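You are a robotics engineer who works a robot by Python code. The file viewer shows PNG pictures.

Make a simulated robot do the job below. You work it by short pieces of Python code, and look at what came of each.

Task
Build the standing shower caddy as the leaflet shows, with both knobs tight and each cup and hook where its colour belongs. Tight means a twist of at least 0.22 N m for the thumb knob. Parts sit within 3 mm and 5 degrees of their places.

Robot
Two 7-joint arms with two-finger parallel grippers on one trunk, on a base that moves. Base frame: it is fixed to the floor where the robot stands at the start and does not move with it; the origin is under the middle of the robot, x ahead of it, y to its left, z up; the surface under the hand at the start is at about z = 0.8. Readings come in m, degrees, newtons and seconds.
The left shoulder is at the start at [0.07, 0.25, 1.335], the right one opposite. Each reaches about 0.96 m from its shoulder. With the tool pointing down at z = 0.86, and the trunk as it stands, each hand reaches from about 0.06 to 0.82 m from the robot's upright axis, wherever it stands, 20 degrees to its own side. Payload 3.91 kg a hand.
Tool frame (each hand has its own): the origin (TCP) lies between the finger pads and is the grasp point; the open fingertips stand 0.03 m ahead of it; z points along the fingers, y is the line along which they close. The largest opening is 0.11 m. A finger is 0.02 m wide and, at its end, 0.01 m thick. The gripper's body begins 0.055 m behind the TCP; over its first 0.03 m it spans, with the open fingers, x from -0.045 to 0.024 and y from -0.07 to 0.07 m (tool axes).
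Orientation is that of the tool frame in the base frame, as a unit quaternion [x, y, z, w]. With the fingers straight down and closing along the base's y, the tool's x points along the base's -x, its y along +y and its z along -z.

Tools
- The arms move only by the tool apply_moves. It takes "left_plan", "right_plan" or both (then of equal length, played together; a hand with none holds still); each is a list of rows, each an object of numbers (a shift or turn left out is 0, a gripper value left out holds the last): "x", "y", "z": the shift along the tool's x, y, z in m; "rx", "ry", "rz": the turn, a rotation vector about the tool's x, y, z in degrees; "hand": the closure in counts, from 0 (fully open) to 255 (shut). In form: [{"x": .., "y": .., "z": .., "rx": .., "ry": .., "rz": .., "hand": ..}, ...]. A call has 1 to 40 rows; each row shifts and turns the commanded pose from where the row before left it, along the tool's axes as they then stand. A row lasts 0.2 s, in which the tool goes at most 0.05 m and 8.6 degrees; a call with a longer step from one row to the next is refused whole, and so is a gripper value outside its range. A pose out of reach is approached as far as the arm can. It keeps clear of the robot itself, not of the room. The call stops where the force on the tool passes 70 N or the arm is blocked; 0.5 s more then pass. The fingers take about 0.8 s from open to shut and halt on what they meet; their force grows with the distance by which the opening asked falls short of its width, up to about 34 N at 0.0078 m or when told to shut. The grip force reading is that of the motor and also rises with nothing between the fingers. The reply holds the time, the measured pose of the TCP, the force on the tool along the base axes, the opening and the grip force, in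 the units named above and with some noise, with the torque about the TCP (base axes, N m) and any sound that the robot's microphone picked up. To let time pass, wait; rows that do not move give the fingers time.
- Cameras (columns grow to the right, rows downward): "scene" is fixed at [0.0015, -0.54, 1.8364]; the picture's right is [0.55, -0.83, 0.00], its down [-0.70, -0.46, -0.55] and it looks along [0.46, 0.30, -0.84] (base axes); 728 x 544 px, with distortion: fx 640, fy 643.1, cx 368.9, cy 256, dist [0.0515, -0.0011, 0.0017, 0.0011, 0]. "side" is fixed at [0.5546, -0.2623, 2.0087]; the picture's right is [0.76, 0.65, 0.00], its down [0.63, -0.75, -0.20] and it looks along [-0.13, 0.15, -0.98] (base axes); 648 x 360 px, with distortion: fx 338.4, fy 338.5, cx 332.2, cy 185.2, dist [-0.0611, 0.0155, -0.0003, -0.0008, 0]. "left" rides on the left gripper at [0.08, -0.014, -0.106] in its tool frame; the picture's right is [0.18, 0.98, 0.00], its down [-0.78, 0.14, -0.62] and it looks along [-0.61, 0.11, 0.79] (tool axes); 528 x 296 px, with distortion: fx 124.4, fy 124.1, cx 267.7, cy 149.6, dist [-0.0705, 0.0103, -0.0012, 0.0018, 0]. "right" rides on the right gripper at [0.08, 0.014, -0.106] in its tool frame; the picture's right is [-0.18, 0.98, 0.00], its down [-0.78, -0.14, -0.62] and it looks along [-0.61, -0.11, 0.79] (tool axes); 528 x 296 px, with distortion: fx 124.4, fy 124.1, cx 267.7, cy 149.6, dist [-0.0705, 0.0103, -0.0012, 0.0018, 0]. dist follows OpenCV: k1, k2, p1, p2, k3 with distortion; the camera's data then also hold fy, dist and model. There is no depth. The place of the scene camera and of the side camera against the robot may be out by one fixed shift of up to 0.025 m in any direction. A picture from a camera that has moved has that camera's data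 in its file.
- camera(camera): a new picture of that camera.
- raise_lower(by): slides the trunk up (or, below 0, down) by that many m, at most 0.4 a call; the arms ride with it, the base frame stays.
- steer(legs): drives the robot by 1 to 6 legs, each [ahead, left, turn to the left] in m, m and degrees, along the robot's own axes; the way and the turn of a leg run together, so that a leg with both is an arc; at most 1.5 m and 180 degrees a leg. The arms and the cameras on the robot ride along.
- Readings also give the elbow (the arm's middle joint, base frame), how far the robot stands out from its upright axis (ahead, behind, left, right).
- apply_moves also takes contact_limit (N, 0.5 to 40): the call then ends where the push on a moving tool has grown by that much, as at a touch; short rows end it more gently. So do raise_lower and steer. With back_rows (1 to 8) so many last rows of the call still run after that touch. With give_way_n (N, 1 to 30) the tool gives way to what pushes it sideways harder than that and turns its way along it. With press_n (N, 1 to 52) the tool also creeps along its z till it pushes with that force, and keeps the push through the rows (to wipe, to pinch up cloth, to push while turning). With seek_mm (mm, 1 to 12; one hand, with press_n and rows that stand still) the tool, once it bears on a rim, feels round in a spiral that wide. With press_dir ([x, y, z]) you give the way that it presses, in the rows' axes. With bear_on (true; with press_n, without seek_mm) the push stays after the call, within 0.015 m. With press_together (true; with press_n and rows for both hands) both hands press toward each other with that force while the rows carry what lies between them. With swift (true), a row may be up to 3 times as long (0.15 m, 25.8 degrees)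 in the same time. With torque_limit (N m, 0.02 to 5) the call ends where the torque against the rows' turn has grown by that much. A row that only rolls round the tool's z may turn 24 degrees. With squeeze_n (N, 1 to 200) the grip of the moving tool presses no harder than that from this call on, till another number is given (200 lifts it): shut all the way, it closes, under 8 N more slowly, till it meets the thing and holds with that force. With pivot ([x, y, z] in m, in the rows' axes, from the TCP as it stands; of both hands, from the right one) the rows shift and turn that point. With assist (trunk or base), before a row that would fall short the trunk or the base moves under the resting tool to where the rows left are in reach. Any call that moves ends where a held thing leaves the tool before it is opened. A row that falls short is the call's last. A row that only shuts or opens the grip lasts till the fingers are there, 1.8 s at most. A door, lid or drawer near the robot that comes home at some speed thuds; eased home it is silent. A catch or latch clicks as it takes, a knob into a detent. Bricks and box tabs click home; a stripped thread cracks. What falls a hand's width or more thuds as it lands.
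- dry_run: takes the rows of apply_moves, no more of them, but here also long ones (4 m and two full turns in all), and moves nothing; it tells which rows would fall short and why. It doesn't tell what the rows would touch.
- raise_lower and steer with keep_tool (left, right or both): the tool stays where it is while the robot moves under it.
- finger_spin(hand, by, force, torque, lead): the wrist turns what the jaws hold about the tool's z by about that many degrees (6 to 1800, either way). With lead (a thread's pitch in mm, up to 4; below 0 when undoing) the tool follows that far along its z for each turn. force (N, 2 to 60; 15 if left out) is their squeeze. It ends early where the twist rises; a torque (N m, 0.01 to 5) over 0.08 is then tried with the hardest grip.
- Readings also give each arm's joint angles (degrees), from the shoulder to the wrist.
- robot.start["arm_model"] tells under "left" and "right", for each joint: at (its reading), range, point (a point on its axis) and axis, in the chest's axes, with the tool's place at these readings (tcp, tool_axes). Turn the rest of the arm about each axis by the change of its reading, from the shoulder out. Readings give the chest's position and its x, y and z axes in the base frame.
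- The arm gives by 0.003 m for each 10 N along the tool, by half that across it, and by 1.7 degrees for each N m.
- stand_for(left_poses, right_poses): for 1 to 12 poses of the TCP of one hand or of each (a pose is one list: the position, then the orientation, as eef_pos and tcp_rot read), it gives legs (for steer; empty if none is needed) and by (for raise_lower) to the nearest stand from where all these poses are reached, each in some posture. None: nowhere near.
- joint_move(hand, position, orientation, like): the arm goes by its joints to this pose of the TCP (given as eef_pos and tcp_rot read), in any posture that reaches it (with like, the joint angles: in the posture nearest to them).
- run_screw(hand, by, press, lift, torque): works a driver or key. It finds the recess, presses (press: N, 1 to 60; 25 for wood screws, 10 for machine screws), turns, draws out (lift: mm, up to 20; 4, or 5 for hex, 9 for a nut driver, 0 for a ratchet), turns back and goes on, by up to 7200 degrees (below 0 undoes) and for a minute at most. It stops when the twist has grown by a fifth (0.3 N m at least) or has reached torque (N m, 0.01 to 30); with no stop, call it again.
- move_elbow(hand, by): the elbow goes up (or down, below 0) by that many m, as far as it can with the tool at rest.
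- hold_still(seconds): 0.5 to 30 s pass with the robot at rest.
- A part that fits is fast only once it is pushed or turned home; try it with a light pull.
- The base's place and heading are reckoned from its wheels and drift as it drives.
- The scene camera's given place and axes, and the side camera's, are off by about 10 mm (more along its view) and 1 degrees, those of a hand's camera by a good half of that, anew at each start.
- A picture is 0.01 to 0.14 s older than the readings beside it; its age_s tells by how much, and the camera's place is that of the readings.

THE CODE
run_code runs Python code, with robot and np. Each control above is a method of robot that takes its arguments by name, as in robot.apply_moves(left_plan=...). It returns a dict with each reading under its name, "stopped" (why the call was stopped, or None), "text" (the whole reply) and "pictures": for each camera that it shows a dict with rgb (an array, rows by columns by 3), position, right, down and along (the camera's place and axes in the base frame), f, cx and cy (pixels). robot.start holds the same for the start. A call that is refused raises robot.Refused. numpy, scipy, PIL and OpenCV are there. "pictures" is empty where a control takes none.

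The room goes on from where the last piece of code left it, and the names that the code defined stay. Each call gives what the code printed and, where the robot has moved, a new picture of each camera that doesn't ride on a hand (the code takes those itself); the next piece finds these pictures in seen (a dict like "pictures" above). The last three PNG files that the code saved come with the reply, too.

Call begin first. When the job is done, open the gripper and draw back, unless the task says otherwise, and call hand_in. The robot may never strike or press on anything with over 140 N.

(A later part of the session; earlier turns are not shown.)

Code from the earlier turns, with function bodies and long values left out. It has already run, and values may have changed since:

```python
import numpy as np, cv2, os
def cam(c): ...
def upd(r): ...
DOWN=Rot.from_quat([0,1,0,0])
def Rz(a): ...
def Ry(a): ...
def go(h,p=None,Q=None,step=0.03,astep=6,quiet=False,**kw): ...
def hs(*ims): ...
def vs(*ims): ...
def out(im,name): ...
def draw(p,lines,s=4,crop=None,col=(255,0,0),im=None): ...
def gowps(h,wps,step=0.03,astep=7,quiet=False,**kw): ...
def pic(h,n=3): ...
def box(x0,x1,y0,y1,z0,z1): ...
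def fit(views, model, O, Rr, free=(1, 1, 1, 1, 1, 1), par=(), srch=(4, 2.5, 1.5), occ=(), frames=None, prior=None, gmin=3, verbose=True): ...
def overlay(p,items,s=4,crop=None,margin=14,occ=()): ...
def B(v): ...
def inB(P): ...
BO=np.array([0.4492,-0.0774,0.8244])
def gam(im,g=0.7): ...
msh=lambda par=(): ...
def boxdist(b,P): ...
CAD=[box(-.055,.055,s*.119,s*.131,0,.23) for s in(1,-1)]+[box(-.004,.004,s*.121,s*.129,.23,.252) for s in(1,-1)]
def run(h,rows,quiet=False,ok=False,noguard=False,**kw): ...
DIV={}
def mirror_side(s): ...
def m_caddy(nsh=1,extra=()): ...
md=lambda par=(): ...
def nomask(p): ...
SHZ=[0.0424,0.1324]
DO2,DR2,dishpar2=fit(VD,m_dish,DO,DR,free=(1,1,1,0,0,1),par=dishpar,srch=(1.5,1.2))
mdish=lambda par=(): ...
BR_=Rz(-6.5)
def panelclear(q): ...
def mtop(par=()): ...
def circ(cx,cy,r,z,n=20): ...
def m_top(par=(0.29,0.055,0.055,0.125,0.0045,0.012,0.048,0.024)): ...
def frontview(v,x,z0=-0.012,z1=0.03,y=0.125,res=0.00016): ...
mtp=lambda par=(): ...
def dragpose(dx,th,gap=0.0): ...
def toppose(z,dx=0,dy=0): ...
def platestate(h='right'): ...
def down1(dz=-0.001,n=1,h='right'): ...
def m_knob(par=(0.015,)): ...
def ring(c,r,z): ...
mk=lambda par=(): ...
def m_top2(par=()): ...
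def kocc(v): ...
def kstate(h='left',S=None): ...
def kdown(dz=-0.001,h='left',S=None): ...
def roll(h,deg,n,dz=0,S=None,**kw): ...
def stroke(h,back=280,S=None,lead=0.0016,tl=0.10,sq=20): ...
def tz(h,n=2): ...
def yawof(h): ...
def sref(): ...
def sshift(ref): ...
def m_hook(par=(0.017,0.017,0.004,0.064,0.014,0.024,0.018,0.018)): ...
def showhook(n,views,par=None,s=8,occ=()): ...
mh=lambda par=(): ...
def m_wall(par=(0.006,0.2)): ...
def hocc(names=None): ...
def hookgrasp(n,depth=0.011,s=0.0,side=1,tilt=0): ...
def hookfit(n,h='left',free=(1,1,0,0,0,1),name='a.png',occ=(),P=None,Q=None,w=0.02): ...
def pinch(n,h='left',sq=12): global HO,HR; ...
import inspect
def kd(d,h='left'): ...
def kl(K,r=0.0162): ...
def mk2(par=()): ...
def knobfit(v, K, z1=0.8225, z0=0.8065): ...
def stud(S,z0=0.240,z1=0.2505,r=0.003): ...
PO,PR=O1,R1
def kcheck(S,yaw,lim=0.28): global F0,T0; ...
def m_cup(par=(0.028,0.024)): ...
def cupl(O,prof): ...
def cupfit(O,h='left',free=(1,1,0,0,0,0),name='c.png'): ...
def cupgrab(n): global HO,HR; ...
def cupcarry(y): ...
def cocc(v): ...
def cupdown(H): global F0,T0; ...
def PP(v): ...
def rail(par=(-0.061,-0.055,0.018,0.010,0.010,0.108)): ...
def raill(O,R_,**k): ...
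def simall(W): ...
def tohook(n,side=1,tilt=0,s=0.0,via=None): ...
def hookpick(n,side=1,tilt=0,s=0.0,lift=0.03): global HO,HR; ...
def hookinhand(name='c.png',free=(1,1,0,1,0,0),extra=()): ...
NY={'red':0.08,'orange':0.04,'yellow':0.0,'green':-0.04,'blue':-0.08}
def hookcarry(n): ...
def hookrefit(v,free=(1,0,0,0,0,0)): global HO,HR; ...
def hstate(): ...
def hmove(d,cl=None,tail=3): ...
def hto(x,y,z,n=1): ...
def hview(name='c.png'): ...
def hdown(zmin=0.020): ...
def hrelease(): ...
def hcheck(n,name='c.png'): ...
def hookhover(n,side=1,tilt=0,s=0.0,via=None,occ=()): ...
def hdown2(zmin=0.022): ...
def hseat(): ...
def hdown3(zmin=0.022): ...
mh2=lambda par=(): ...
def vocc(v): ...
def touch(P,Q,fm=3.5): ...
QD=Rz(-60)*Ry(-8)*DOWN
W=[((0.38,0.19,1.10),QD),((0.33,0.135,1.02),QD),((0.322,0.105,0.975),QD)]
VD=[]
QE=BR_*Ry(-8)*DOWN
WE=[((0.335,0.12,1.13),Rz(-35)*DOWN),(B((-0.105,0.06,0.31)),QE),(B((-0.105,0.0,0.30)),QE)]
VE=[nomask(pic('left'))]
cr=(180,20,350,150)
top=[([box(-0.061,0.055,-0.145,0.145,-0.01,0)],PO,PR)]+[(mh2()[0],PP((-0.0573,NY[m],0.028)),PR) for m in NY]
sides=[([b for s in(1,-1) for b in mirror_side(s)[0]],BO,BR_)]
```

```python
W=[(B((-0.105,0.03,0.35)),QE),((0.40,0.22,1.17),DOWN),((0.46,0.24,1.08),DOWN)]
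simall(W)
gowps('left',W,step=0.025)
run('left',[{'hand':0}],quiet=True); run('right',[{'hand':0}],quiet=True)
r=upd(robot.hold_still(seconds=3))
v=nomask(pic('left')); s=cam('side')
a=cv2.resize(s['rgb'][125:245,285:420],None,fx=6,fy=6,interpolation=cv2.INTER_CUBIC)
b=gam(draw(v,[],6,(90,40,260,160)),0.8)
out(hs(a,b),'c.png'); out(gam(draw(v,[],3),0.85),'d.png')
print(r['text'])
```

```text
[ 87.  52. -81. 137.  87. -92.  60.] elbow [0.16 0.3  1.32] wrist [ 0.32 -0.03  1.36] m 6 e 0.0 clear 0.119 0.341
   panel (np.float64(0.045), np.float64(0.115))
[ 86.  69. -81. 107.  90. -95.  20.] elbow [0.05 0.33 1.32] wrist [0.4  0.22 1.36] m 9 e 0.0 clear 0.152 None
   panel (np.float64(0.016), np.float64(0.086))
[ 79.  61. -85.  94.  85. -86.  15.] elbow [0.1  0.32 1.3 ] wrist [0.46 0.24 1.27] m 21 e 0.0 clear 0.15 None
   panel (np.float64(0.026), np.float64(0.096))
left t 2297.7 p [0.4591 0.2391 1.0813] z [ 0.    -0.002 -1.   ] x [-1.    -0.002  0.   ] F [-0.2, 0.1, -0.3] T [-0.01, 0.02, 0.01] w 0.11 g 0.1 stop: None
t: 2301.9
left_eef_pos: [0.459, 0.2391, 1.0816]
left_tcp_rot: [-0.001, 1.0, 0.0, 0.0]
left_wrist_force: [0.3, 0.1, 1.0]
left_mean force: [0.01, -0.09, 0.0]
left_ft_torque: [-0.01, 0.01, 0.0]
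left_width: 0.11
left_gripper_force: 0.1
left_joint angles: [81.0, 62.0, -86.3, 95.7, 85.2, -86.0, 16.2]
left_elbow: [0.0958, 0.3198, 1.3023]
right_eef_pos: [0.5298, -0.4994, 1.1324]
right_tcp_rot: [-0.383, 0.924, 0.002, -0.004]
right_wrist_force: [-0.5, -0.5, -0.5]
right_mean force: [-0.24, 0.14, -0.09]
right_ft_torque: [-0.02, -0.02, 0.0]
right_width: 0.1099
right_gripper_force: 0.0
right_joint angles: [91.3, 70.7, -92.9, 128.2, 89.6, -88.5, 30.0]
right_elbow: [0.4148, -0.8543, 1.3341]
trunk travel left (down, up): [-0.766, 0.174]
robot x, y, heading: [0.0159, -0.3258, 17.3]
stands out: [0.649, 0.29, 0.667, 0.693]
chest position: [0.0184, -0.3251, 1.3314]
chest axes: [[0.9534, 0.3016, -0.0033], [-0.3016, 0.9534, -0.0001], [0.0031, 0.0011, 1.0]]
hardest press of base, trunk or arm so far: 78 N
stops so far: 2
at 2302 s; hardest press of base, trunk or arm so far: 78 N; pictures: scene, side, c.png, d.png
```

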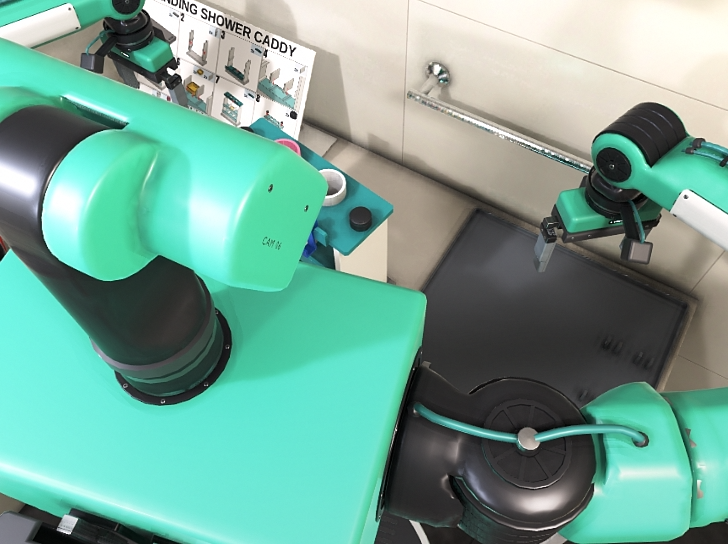

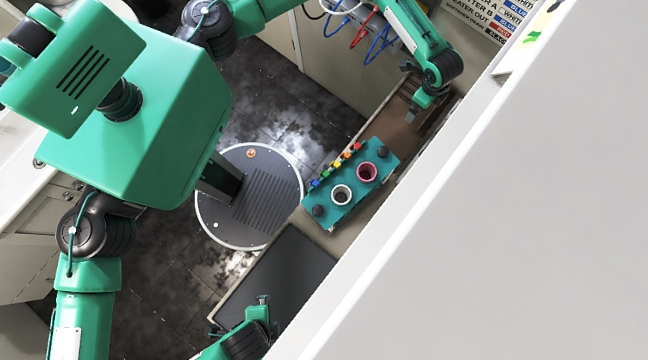

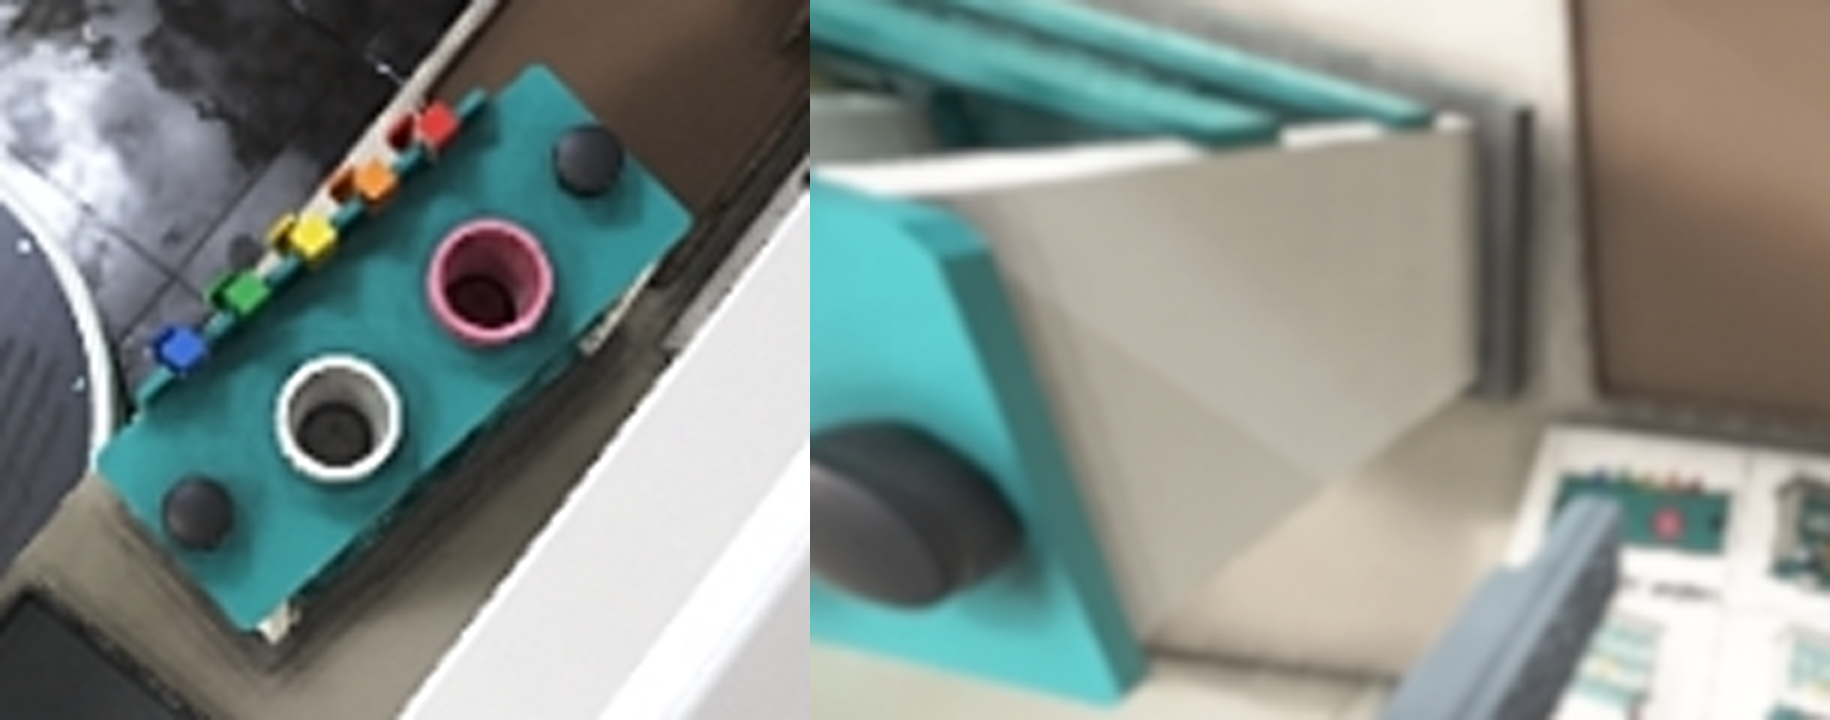

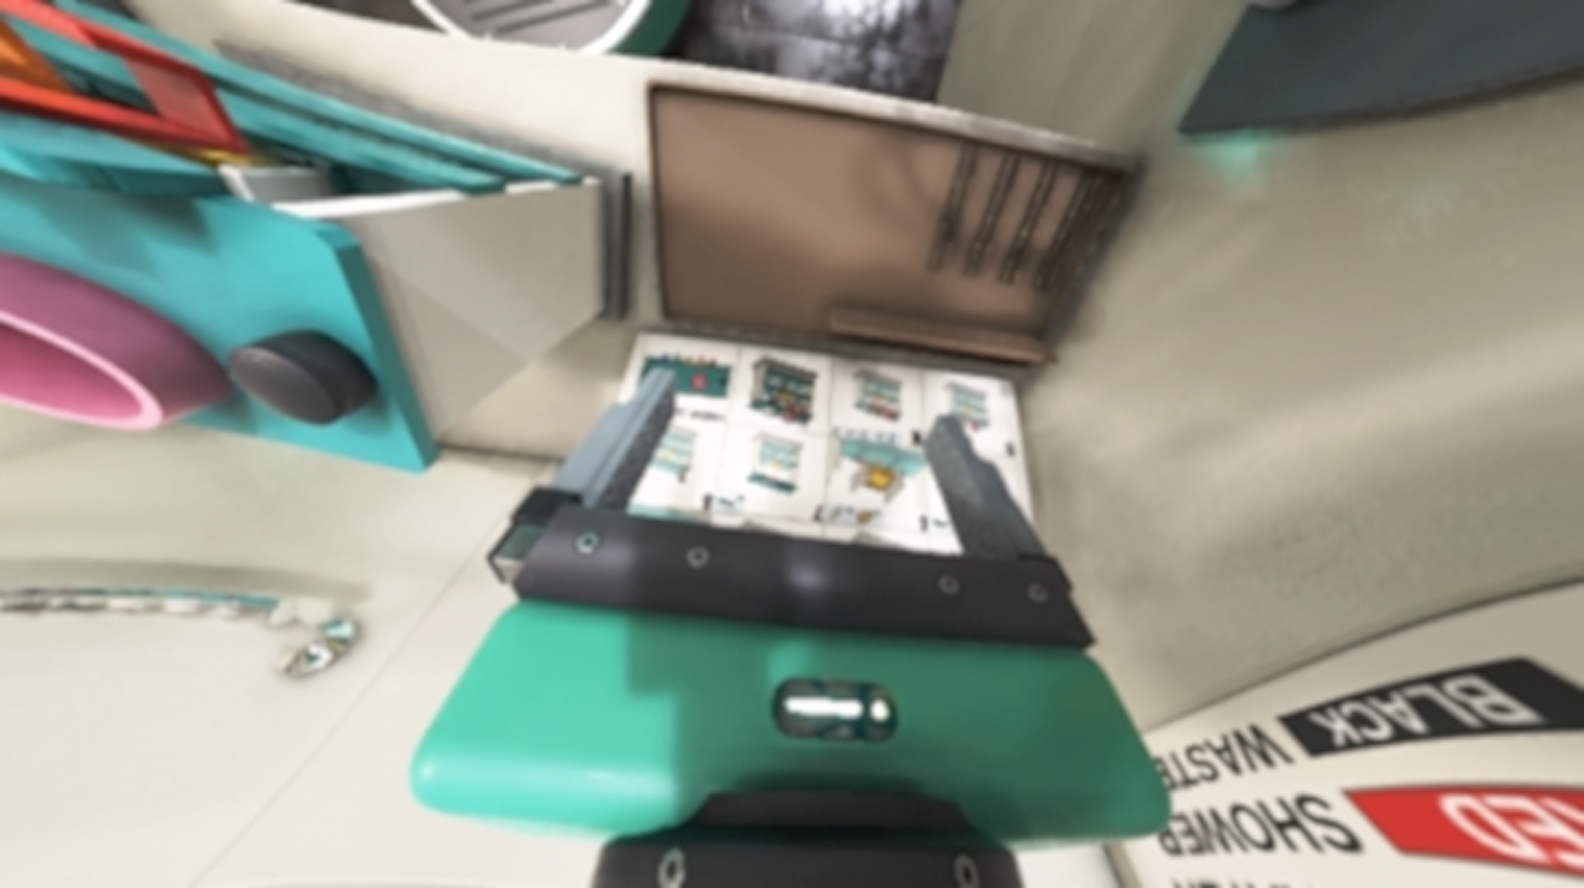

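```python
W=[((0.45,0.29,1.16),DOWN)]
simall(W)
r=go('left',*W[0],step=0.015,contact_limit=5)
r=upd(robot.hold_still(seconds=2)); print(r['left_width'],r['right_width'])
```

```text
[ 87.  64. -84.  90.  89. -94.   9.] elbow [0.08 0.33 1.32] wrist [0.45 0.29 1.35] m 21 e 0.0 clear 0.161 None
   panel (np.float64(0.019), np.float64(0.089))
left t 2306.1 p [0.4517 0.292  1.1614] z [ 0.002 -0.002 -1.   ] x [-1.    -0.002 -0.002] F [0.5, 1.1, 0.2] T [-0.06, 0.01, 0.01] w 0.11 g 0.2 stop: None
0.11 0.1099
at 2308 s; hardest press of base, trunk or arm so far: 78 N; pictures: scene, side
```

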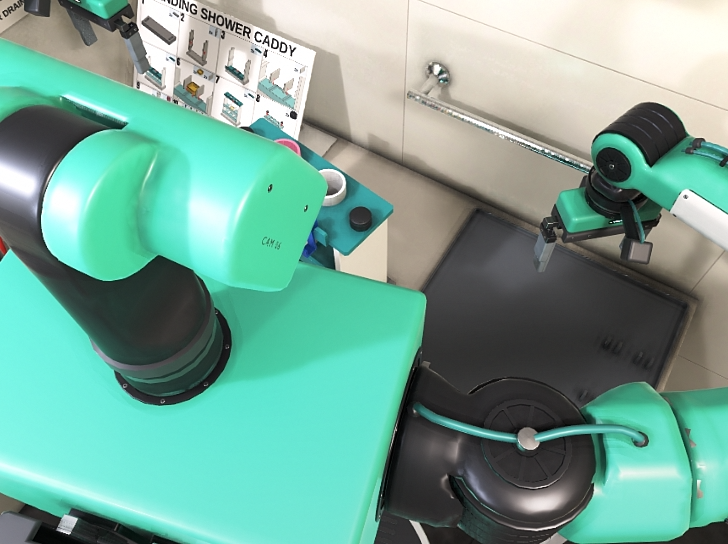

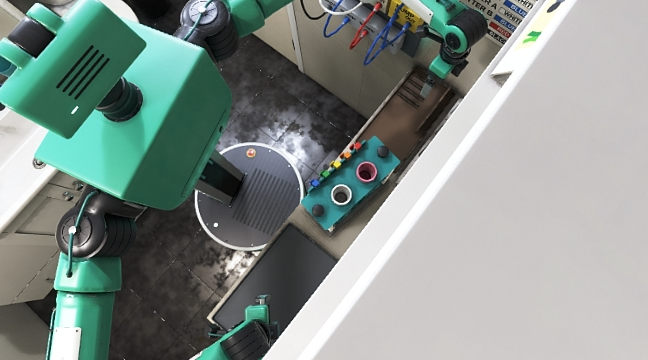

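Request:
hand_in()

```text
Handed in.
```

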